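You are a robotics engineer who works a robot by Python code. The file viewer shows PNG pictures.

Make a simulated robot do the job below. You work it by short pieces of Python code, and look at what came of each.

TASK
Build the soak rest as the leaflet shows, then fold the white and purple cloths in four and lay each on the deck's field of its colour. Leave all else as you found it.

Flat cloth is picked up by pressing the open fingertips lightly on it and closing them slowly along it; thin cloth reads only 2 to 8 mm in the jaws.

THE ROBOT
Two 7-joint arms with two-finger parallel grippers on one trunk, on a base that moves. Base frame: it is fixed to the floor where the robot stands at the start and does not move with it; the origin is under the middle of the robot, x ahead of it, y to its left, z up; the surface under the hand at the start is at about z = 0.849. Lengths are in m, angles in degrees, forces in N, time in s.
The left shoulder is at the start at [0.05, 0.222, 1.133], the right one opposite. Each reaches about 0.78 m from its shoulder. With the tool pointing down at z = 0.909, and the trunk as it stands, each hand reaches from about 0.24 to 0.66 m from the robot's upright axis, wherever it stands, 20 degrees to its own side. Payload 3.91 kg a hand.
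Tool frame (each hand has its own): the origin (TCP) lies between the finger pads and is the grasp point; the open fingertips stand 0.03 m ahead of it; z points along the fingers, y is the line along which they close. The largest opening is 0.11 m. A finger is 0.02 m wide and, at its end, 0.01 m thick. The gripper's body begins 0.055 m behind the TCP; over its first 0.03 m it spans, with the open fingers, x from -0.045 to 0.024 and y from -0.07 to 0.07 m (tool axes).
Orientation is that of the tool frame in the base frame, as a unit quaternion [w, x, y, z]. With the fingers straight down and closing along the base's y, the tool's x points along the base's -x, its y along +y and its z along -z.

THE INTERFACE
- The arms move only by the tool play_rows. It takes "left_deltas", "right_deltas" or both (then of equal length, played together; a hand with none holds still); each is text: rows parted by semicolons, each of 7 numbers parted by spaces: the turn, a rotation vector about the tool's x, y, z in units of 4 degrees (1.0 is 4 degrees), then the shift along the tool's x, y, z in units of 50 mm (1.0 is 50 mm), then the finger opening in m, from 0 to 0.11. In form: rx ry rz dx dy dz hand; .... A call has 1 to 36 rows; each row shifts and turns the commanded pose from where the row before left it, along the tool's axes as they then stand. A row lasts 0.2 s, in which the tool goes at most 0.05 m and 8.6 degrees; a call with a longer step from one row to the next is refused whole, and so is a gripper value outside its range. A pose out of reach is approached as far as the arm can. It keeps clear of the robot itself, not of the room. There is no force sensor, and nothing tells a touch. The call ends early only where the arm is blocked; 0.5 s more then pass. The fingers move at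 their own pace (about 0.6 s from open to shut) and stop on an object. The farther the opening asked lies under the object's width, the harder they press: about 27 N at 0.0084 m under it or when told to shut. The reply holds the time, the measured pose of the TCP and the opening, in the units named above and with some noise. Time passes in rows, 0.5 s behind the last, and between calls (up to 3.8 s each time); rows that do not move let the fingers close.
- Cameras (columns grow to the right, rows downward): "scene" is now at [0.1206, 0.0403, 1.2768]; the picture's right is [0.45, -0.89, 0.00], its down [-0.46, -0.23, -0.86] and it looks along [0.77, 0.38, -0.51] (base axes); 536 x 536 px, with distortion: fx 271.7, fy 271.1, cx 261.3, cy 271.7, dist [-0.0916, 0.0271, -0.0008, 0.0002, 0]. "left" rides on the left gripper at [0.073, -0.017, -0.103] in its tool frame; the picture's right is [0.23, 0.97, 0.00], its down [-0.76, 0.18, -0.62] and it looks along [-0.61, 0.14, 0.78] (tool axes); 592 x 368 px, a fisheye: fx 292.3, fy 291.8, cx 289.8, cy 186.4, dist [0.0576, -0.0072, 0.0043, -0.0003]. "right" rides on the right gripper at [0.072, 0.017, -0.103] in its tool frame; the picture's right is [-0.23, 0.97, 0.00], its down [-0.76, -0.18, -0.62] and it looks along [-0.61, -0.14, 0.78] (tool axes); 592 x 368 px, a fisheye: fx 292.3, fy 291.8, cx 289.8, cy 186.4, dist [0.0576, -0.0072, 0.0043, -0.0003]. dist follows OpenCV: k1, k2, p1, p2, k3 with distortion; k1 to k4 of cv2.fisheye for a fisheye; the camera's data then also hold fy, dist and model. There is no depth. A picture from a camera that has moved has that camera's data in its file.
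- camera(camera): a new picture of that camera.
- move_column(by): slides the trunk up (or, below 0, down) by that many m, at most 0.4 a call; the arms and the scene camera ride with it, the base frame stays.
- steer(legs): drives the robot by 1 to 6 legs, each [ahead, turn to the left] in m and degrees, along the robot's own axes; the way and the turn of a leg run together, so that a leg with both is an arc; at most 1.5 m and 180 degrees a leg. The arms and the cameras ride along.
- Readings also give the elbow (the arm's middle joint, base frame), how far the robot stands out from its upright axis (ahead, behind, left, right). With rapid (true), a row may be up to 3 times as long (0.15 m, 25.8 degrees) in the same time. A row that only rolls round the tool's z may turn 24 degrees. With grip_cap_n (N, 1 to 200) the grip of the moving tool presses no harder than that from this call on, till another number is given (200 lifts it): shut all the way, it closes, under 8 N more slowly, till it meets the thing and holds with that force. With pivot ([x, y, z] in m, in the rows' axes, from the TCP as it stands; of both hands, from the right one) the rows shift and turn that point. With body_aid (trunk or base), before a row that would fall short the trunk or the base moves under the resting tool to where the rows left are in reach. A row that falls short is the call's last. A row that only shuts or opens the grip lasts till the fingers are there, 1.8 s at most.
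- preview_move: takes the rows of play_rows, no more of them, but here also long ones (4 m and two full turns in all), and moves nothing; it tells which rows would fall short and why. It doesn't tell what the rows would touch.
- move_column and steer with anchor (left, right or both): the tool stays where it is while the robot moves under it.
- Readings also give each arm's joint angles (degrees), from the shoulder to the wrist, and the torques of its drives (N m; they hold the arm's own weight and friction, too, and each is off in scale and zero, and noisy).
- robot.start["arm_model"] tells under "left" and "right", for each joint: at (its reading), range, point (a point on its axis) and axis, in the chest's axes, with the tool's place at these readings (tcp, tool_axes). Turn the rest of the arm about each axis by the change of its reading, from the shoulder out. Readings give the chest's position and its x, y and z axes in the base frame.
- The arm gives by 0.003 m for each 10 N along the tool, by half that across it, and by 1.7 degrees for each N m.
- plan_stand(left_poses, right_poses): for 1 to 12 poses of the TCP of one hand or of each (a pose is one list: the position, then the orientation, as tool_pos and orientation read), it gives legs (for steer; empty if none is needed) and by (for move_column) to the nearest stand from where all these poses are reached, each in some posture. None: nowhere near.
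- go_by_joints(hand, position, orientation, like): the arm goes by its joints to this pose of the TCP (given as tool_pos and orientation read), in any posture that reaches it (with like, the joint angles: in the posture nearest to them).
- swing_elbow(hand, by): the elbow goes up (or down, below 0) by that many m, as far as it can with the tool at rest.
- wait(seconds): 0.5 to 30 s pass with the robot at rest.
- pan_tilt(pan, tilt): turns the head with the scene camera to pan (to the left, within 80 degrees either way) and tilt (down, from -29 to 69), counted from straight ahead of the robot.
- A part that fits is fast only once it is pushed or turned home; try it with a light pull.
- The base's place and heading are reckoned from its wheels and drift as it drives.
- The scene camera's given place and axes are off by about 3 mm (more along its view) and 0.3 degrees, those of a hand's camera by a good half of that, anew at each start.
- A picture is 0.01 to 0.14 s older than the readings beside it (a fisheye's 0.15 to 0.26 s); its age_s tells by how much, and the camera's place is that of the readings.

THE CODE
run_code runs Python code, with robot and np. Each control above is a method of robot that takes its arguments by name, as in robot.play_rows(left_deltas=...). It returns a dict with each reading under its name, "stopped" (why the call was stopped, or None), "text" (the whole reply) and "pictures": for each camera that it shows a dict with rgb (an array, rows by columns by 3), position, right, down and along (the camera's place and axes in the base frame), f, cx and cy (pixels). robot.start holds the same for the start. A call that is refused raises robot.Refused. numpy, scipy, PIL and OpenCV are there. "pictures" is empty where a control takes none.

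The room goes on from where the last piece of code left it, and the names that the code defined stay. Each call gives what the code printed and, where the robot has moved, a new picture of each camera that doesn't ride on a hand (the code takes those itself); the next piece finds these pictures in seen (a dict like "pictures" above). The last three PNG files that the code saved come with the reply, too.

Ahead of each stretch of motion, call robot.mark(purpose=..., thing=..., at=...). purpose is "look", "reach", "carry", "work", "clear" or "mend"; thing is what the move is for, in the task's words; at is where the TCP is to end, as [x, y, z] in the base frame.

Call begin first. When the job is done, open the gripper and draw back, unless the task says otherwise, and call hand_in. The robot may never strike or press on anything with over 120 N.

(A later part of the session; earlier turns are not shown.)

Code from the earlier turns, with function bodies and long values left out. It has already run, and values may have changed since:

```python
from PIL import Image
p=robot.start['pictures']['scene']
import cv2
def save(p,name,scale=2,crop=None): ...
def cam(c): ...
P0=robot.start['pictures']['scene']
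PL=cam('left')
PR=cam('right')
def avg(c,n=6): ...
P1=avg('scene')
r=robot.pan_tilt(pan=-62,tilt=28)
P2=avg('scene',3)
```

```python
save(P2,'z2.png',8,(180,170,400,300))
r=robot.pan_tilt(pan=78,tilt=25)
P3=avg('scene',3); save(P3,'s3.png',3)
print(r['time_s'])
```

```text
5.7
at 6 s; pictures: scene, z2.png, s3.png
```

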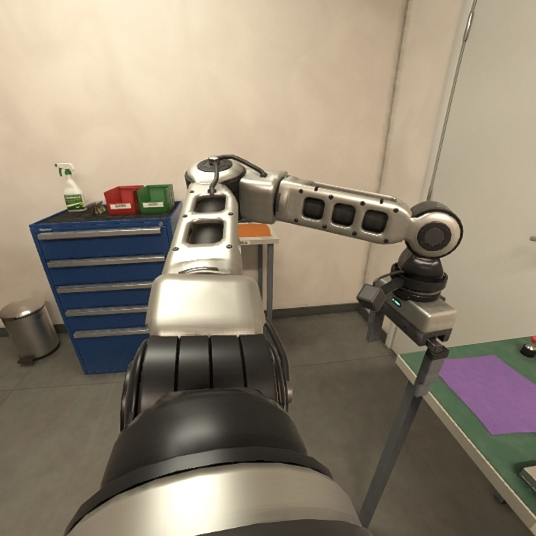

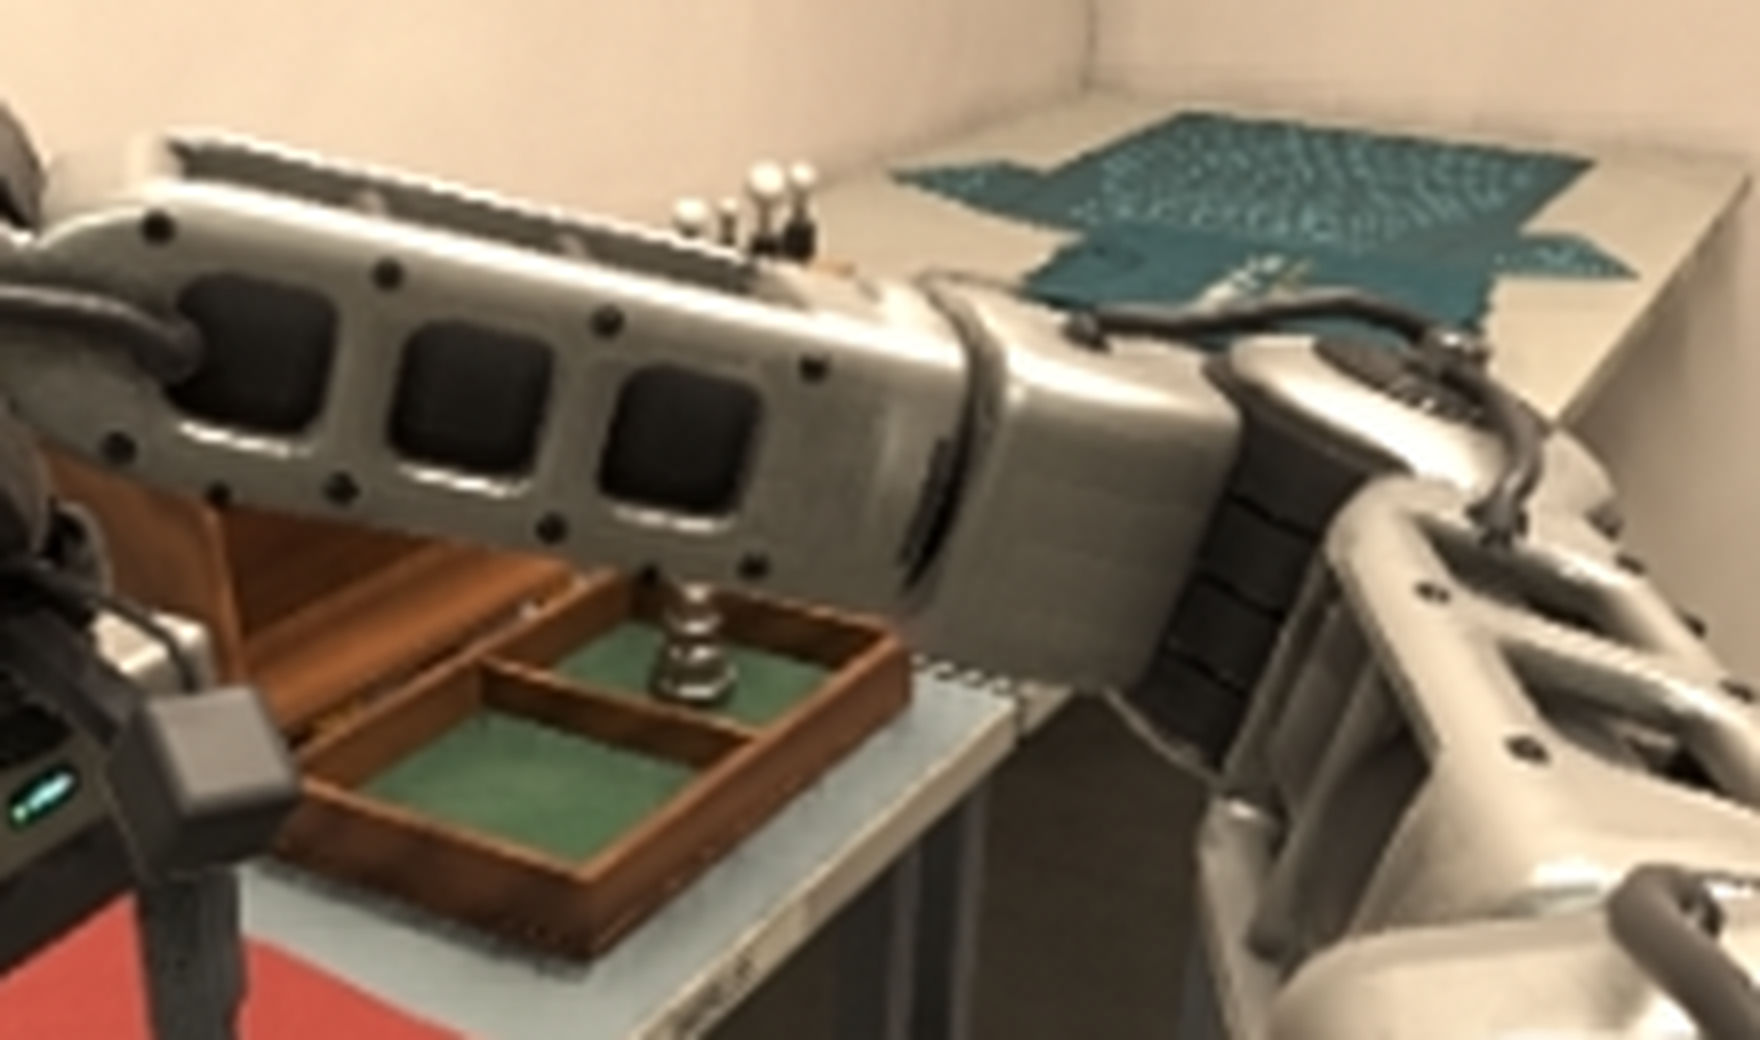

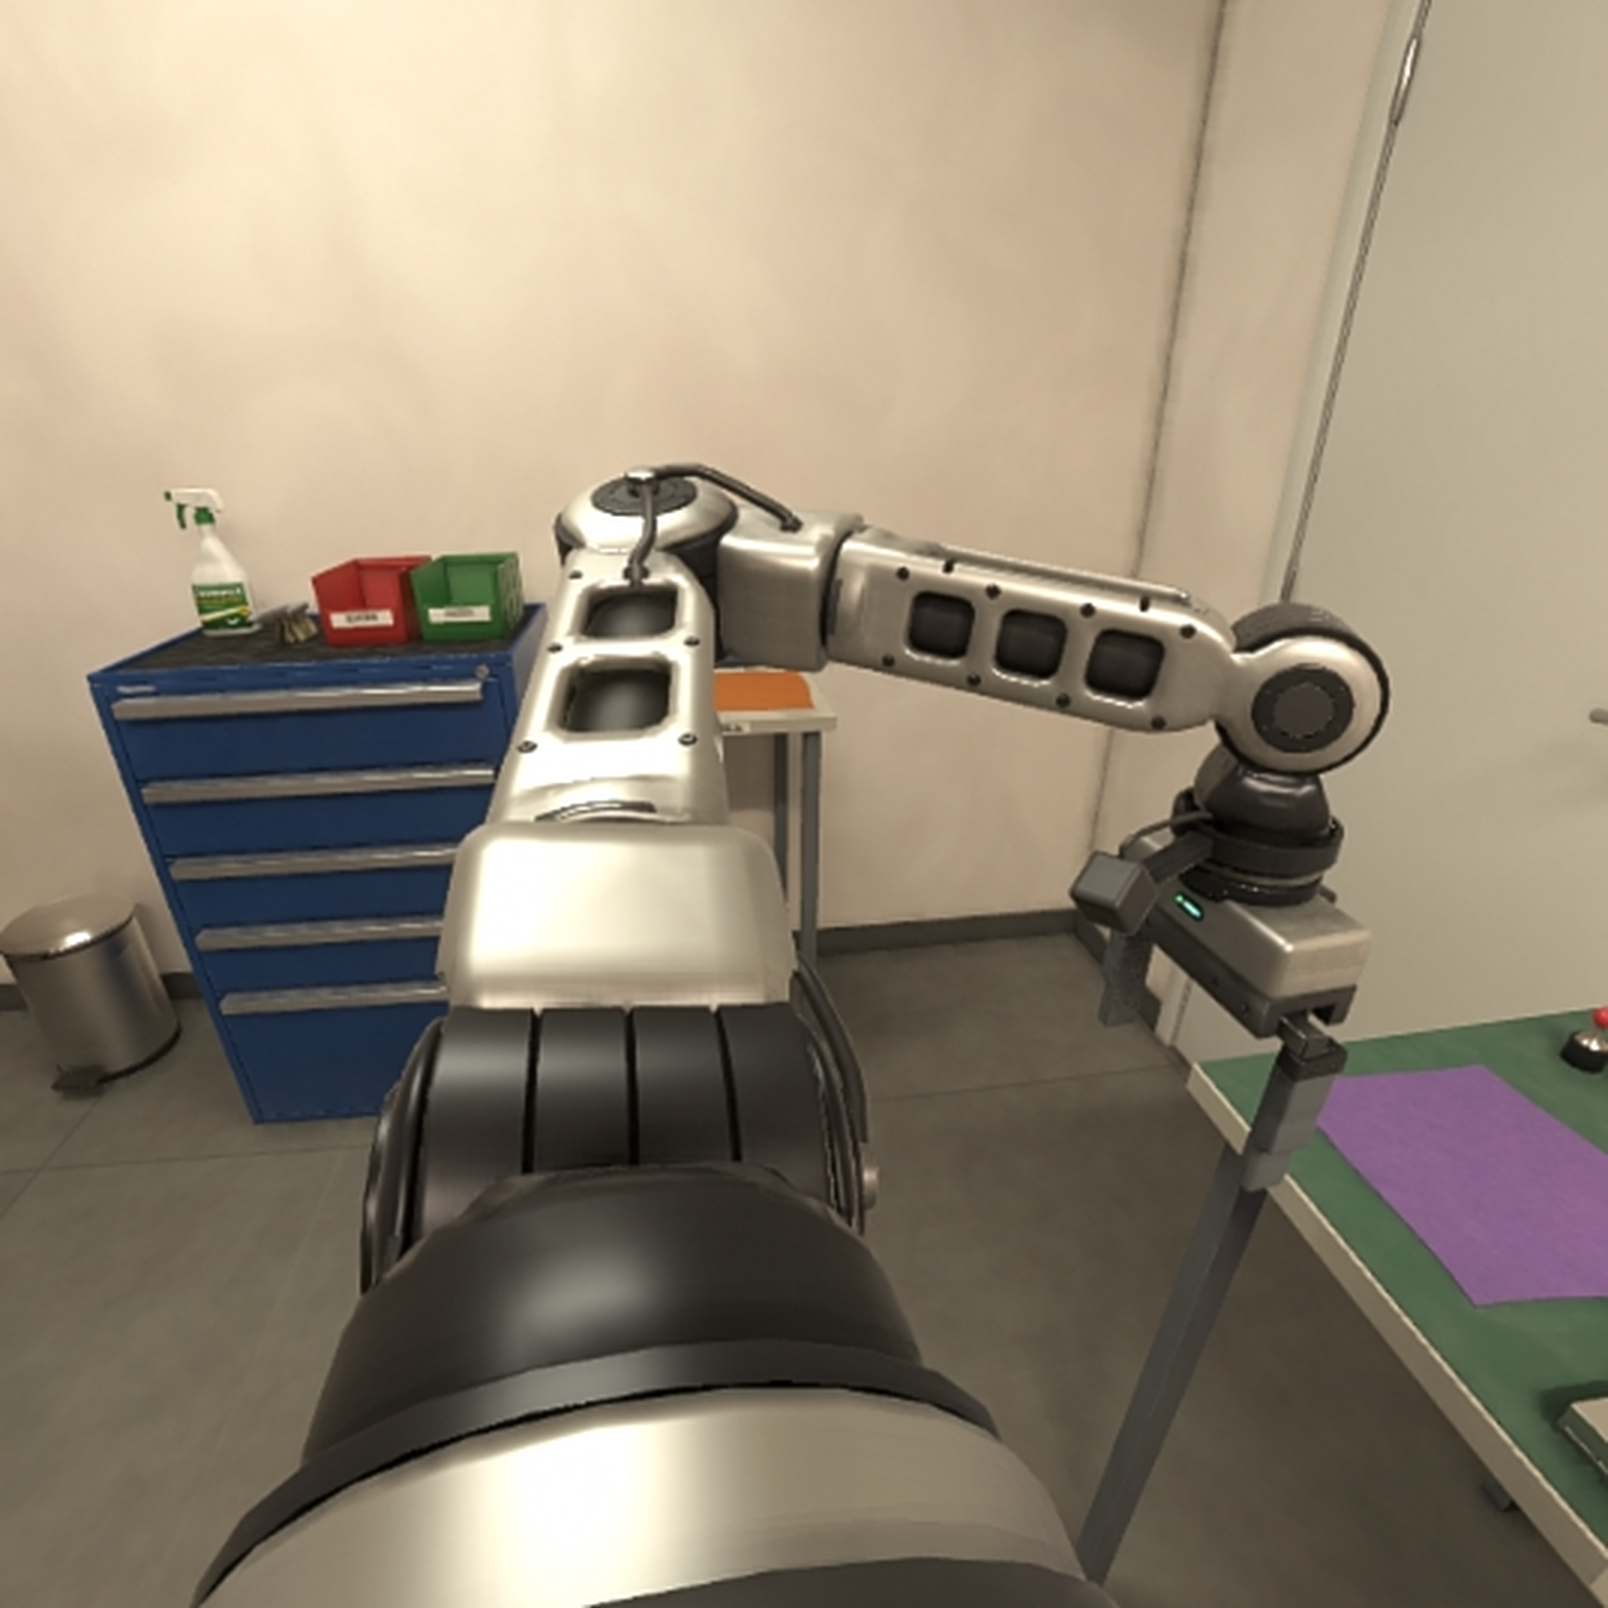

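```python
from scipy.spatial.transform import Rotation as Rot
def Kof(p): return np.array([[p['f'],0,p['cx']],[0,p['fy'],p['cy']],[0,0,1.]])
def Rof(p):
    M=np.array([p['right'],p['down'],p['along']],float).T
    U,_,V=np.linalg.svd(M); return U@V
def ray(p,uv):
    uv=np.array(uv,float).reshape(-1,1,2)
    if p['model']=='radial': n=cv2.undistortPointsIter(uv,Kof(p),np.array(p['dist'],float),None,None,(3,100,1e-9))
    else: n=cv2.fisheye.undistortPoints(uv,Kof(p),np.array(p['dist'],float))
    n=n.reshape(-1,2); d=np.c_[n,np.ones(len(n))]@Rof(p).T
    return d/np.linalg.norm(d,axis=1,keepdims=True)
def onz(p,uv,z):
    d=ray(p,uv); o=np.array(p['position']); t=(z-o[2])/d[:,2]
    r=o+d*t[:,None]; return r[0] if len(r)==1 else r
def proj(p,X):
    X=np.array(X,float).reshape(-1,3); c=(X-p['position'])@Rof(p)
    if p['model']=='radial': u,_=cv2.projectPoints(c.reshape(-1,1,3),np.zeros(3),np.zeros(3),Kof(p),np.array(p['dist'],float))
    else: u,_=cv2.fisheye.projectPoints(c.reshape(-1,1,3),np.zeros(3),np.zeros(3),Kof(p),np.array(p['dist'],float))
    u=u.reshape(-1,2); return u[0] if len(u)==1 else u
def tri(obs):
    A=np.zeros((3,3));b=np.zeros(3)
    for p,uv in obs:
        d=ray(p,uv)[0];M=np.eye(3)-np.outer(d,d);A+=M;b+=M@p['position']
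    X=np.linalg.solve(A,b); return X,[np.round(proj(p,X)-uv,1) for p,uv in obs]
def up(uv,s,x0=0,y0=0): # pixel in enlarged crop -> original
    return (np.array(uv,float)+0.5)/s-0.5+[x0,y0]
np.set_printoptions(precision=4,suppress=True,linewidth=160)
print(PR['model'],P1['position'],P0['position'])
for n,uv in dict(tFR=(1185,1117),tFL0=(0,1250),tBL=(267,743),pFL=(278,1180),pFR=(760,1135),knob=(152,920),deckFL=(342,815),wFL=(840,1092),wFR=(1094,1073),wBL=(808,932),wBR=(1012,917),leafL=(482,938),leafR=(970,897),puFR=(200,1165),puBR=(305,977),puBL=(85,990)).items():
    print(n,onz(P1,up(uv,3),0.849))
for n,uv in dict(tFL=(538,965),tBL=(862,673),puFL=(565,918),puFR=(733,997),knob=(748,792),deckFL=(912,760)).items():
    print(n,onz(P0,up(uv,3),0.849))
print(tri([(P1,up((1185,1117),3)),(PR,up((595,208),2))]))
print(tri([(P1,up((1094,1073),3)),(PR,up((689,276),2))]))
print(tri([(P1,up((840,1092),3)),(PR,up((999,261),2))]))
print(tri([(P0,up((538,965),3)),(PL,up((733,414),2))]))
print(tri([(P1,up((719,1027),3)),(PR,up((1083,341),2))]))
print(tri([(P1,up((760,1117),3)),(PR,up((1098,225),2))]))
```

```text
fisheye [ 0.1284 -0.019   1.278 ] [0.1206 0.0403 1.2768]
tFR [ 0.413  -0.3474  0.849 ]
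tFL0 [0.4626 0.3661 0.849 ]
tBL [1.1781 0.443  0.849 ]
pFL [0.4836 0.2207 0.849 ]
pFR [ 0.4621 -0.0744  0.849 ]
knob [0.7887 0.4203 0.849 ]
deckFL [0.955  0.2935 0.849 ]
wFL [ 0.4852 -0.133   0.849 ]
wFR [ 0.4617 -0.3082  0.849 ]
wBL [ 0.6574 -0.1522  0.849 ]
wBR [ 0.6395 -0.3307  0.849 ]
leafL [0.705 0.119 0.849]
leafR [ 0.6754 -0.3066  0.849 ]
puFR [0.5034 0.2735 0.849 ]
puBR [0.6805 0.2568 0.849 ]
puBL [0.6968 0.4334 0.849 ]
tFL [0.4679 0.4327 0.849 ]
tBL [1.1763 0.4436 0.849 ]
puFL [0.5254 0.4528 0.849 ]
puFR [0.507  0.2774 0.849 ]
knob [0.7888 0.4196 0.849 ]
deckFL [0.9411 0.2865 0.849 ]
(array([ 0.4083, -0.3419,  0.8561]), [array([-0., -0.]), array([-0., -0.])])
(array([ 0.4555, -0.3039,  0.8552]), [array([0.3, 0.5]), array([0.5, 1.1])])
(array([ 0.4748, -0.1299,  0.8603]), [array([0.1, 0.4]), array([0.2, 0.7])])
(array([0.5937, 0.5746, 0.6945]), [array([ 0. , -0.1]), array([ 0. , -0.2])])
(array([ 0.5341, -0.06  ,  0.8751]), [array([0.1, 0.6]), array([0.2, 1. ])])
(array([ 0.4535, -0.0736,  0.8741]), [array([0.2, 0.9]), array([0.5, 1.5])])
at 6 s; pictures: none, as the robot has not moved
```

```python
r=robot.pan_tilt(pan=15,tilt=69)
P4=avg('scene',3); save(P4,'s4.png',2.5)
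print(P4['position'])
print(onz(P0,up((653,1393),3),0), onz(P1,up((960,1533),3),0))
print('left wall',onz(P3,up((830,955),3),0),onz(P3,up((1078,932),3),0),'cab',onz(P3,up((255,1122),3),0), 'door',onz(P3,up((1175,1045),3),0))
print(tri([(P0,up((1105,563),3)),(P1,up((459,577),3))]))
print(tri([(P2,up((52,663),3)),(P1,up((945,560),3))]))
```

```text
[0.0939 0.0145 1.2266]
[0.5098 0.4458 0.    ] [ 0.4552 -0.3165  0.    ]
left wall [0.5674 1.8839 0.    ] [1.2984 1.8388 0.    ] cab [-0.7876  1.5177  0.    ] door [1.2707 1.3405 0.    ]
(array([0.8539, 0.1067, 1.1158]), [array([-0.,  0.]), array([-0., -0.])])
(array([ 0.8107, -0.3094,  1.1176]), [array([-0.1, -0.1]), array([-0. ,  0.1])])
at 7 s; pictures: scene, s4.png
```

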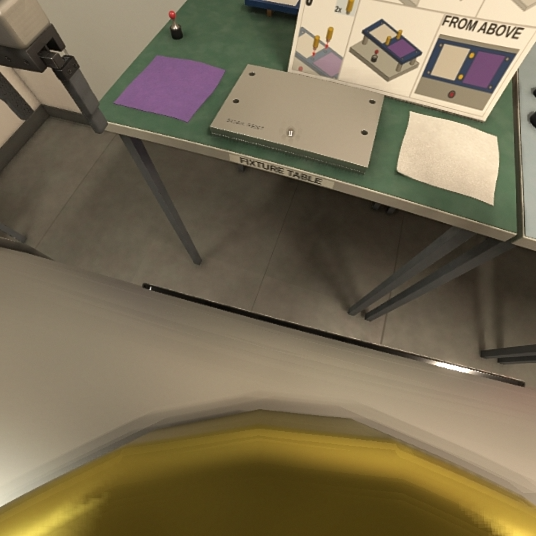

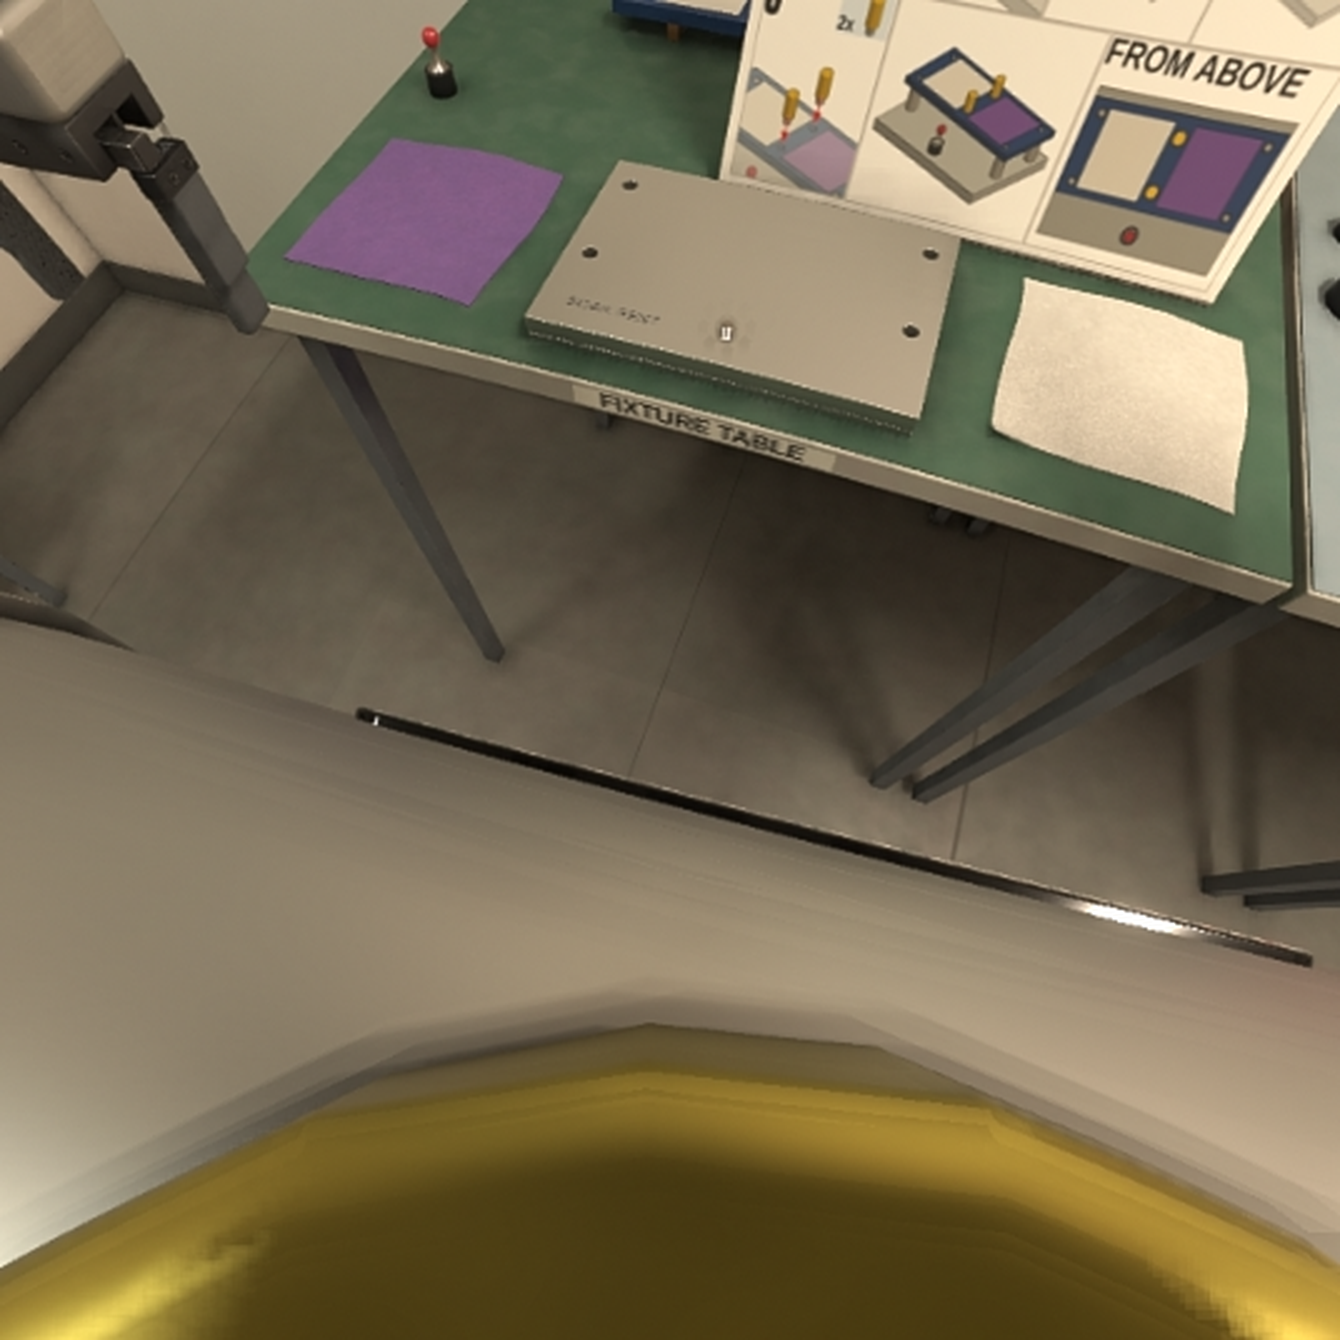

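```python
save(P3,'z3.png',7,(40,150,290,270))
save(P4,'z4.png',8,(150,0,310,150))
save(P1,'z1.png',8,(320,225,536,370))
```

```text
at 7 s; pictures: z3.png, z4.png, z1.png
```

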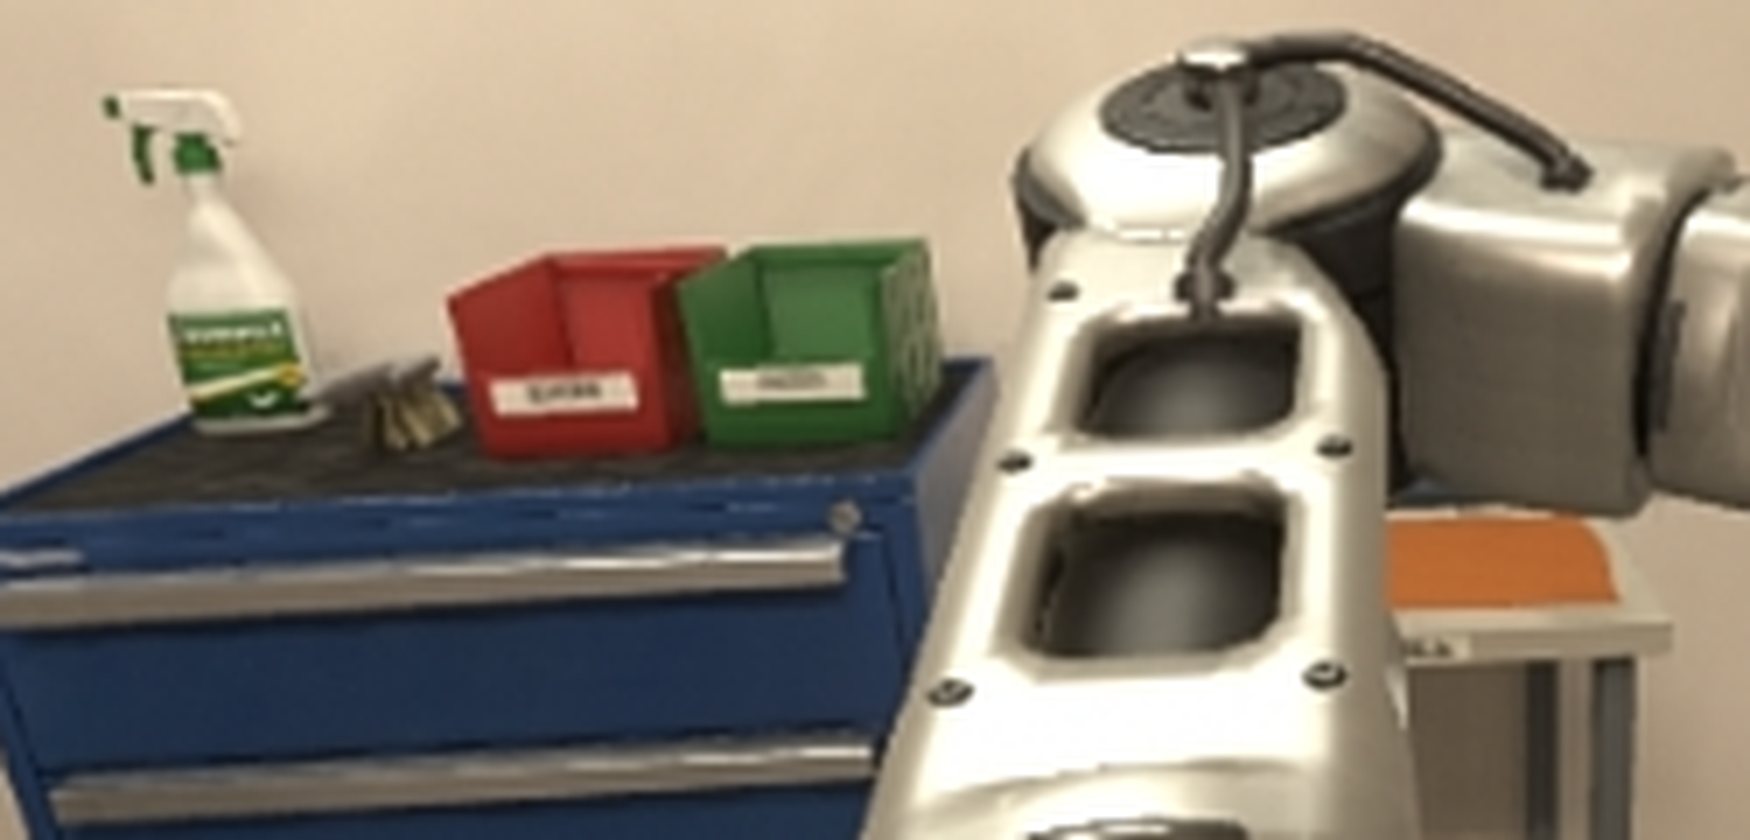

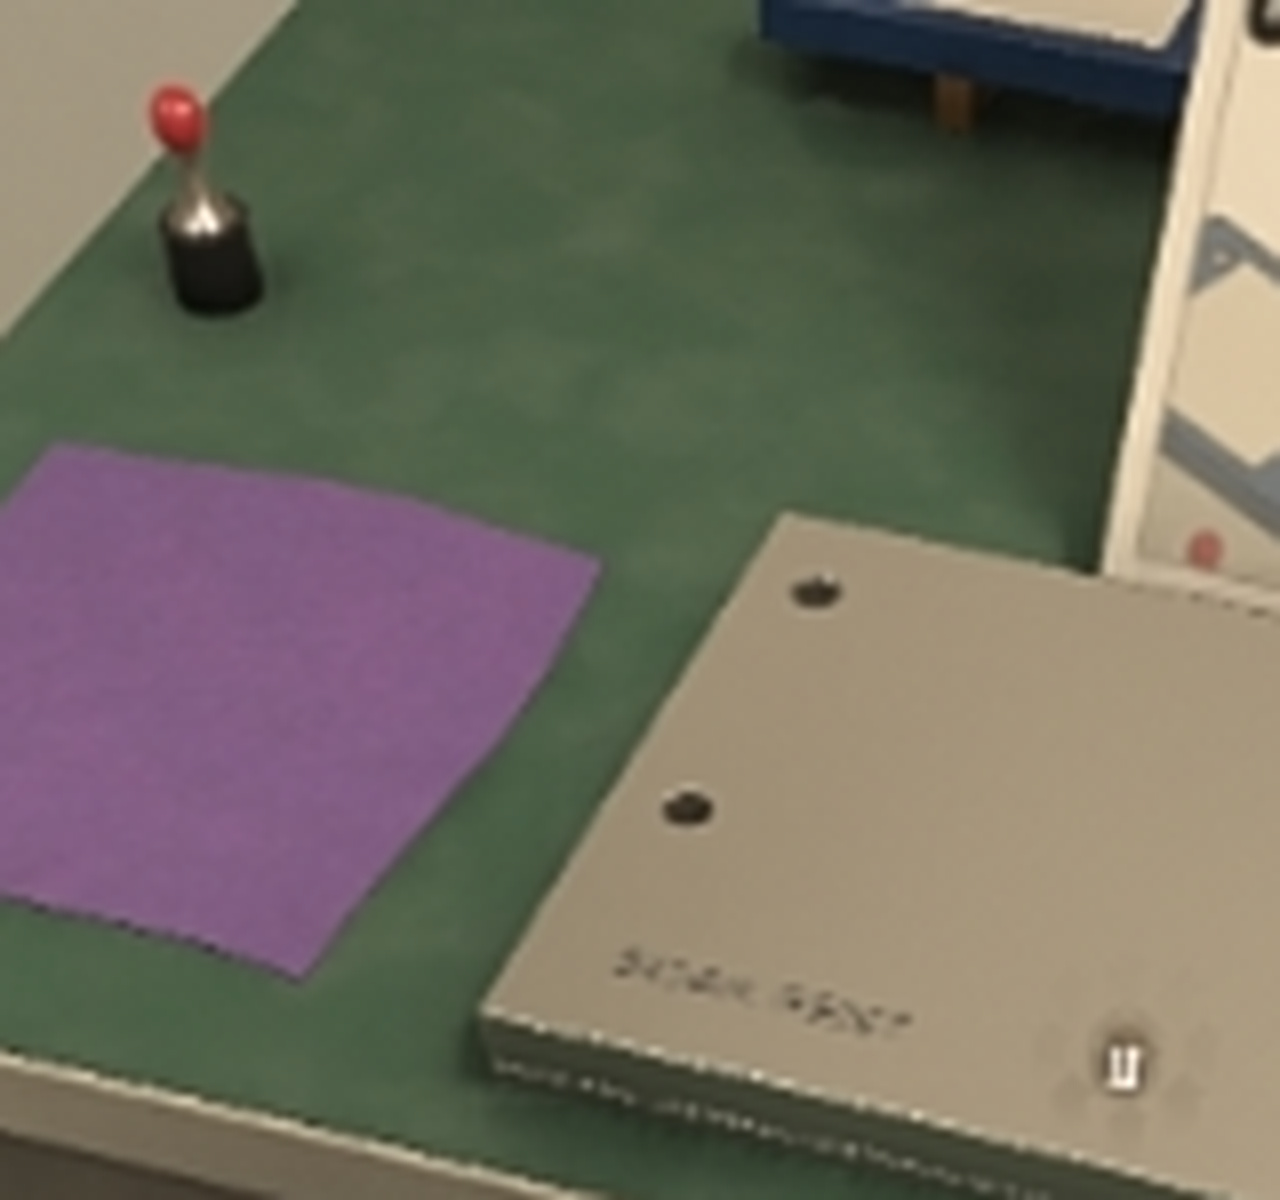

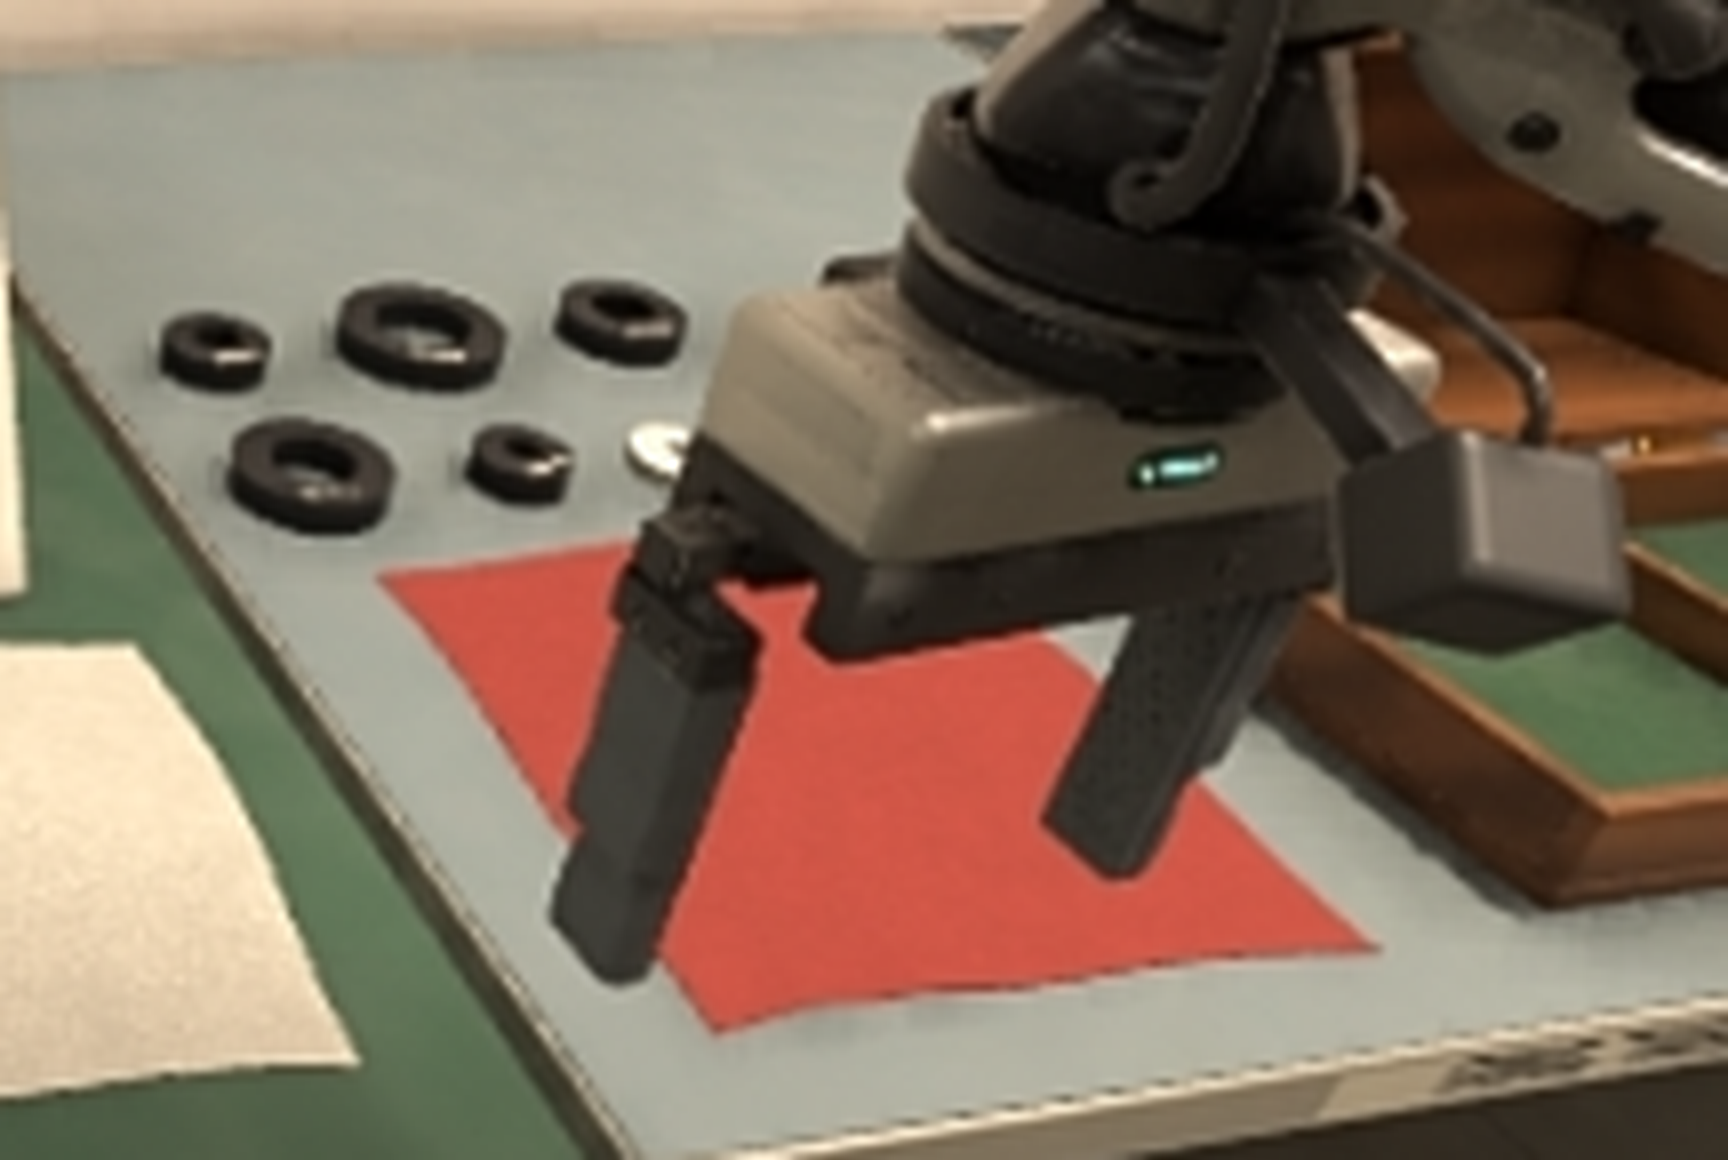

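```python
robot.mark(purpose='look',thing='posts and pins',at=[0.02,0.485,1.007])
r=robot.steer(legs=[[0,50]])
print(r['text'])
r=robot.pan_tilt(pan=25,tilt=20)
P5=avg('scene',3); save(P5,'s5.png',3)
```

```text
time_s: 10.1
left_tool_pos: [-0.0652, 0.4826, 1.0065]
left_orientation: [-0.001, -0.425, 0.905, 0.0]
left_grip_width: 0.11
left_joint angles: [-7.7, 107.8, 11.3, 122.5, 106.6, -83.3, 34.5]
left_joint torques: [4.03, 8.01, 7.4, -1.62, 0.08, 0.03, -0.03]
left_elbow: [-0.3346, 0.3834, 1.222]
right_tool_pos: [0.5055, 0.073, 1.0033]
right_orientation: [0.0, -0.424, 0.905, 0.0]
right_grip_width: 0.1099
right_joint angles: [75.8, 73.4, -61.4, 113.5, -87.7, 105.3, -140.6]
right_joint torques: [6.39, 2.99, 4.12, -0.13, 0.03, -0.15, 0.03]
right_elbow: [0.4826, -0.2062, 1.1166]
trunk travel left (down, up): [-0.375, 0.107]
robot x, y, heading: [0.0004, 0.0052, 50.4]
stands out: [0.426, 0.293, 0.576, 0.57]
chest position: [0.0008, 0.0004, 1.1332]
chest axes: [[0.6391, 0.7691, -0.0001], [-0.7691, 0.6391, 0.0001], [0.0001, 0.0, 1.0]]
head pan, tilt: [15.1, 68.8]
at 12 s; pictures: scene, s5.png
```

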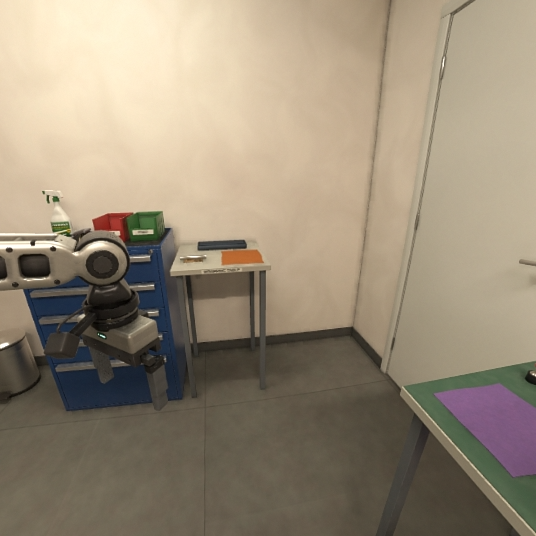

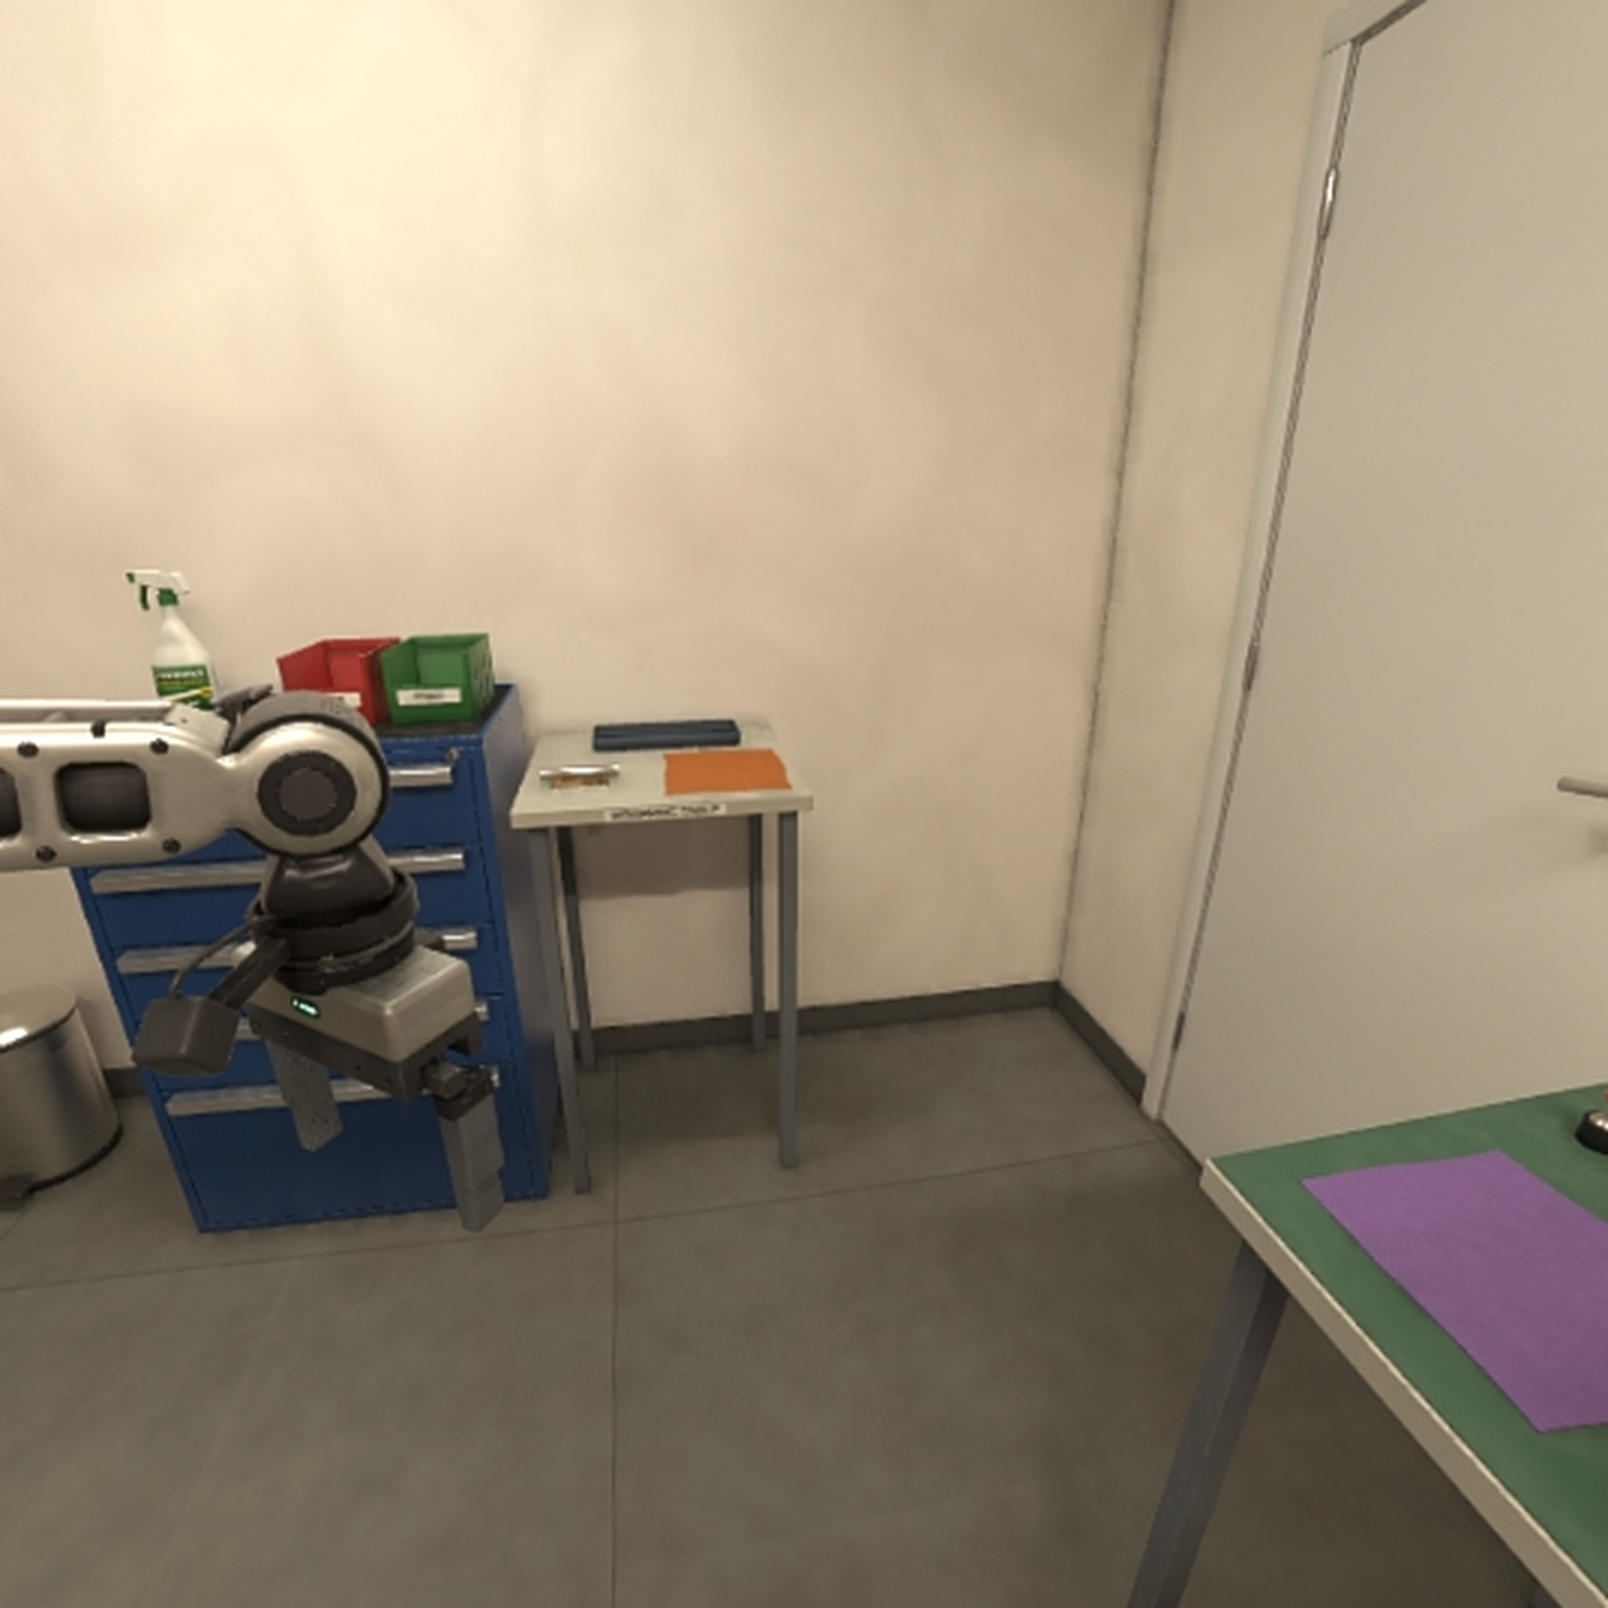

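```python
save(P5,'z5.png',13,(165,228,280,285))
r=robot.pan_tilt(pan=80,tilt=10)
P6=avg('scene',3); save(P6,'s6.png',2.5)
PR2=cam('right'); save(PR2,'r.png',2)
```

```text
at 13 s; pictures: scene, z5.png, s6.png, r.png
```

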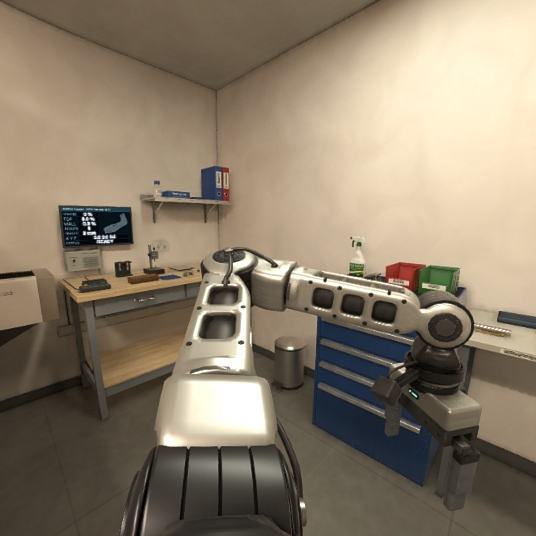

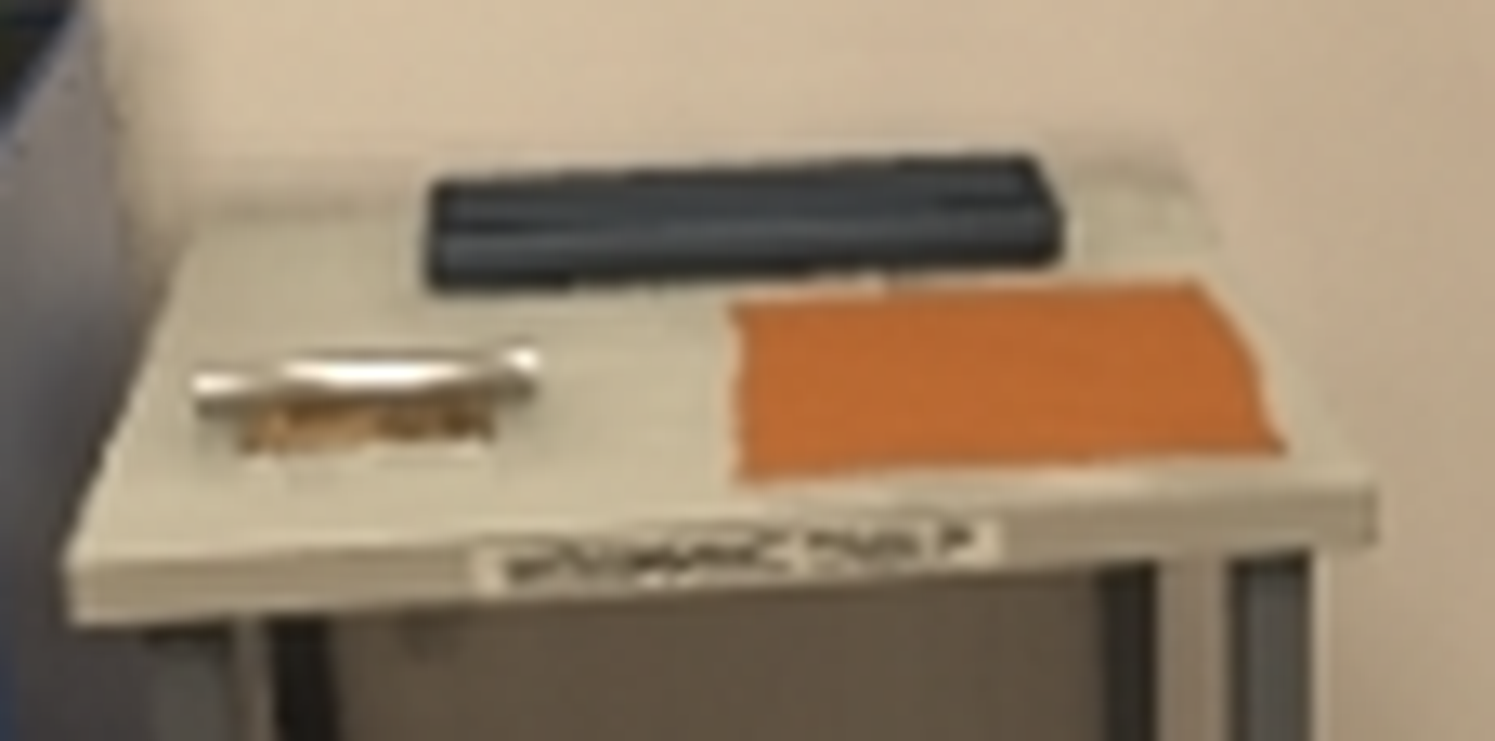

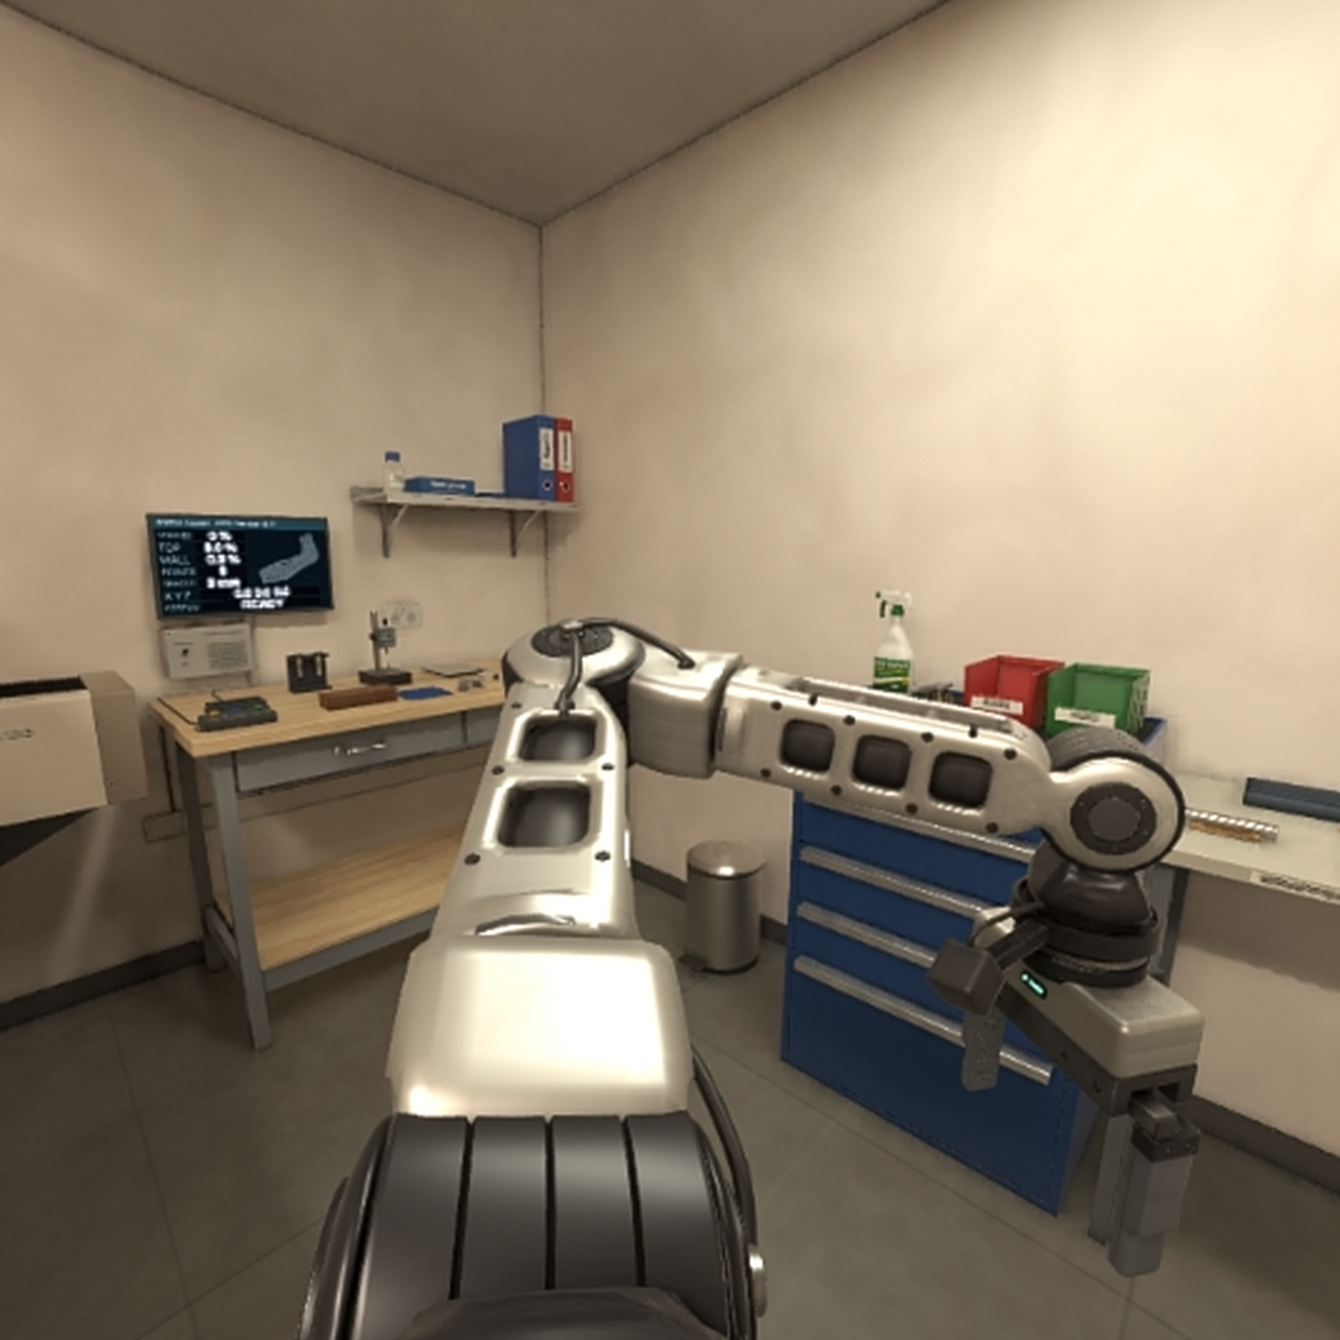

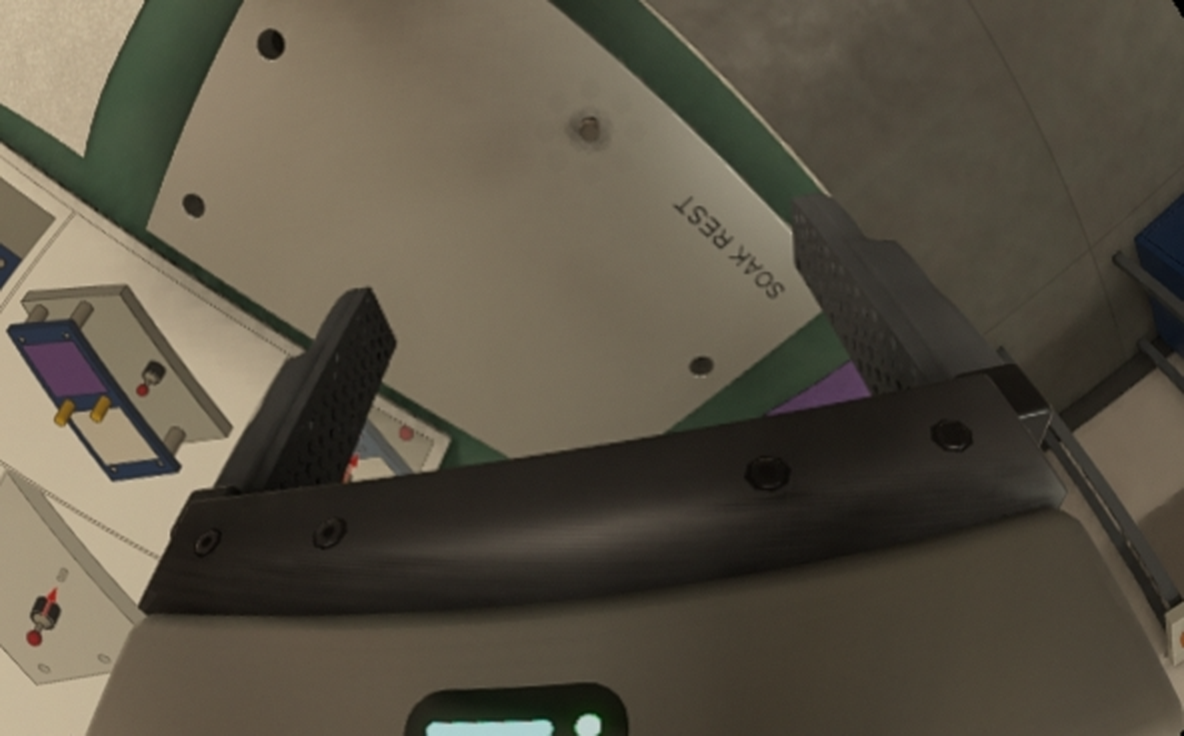

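```python
r=robot.pan_tilt(pan=-80,tilt=22)
P7=avg('scene',4); save(P7,'s7.png',3)
```

```text
at 16 s; pictures: scene, s7.png
```

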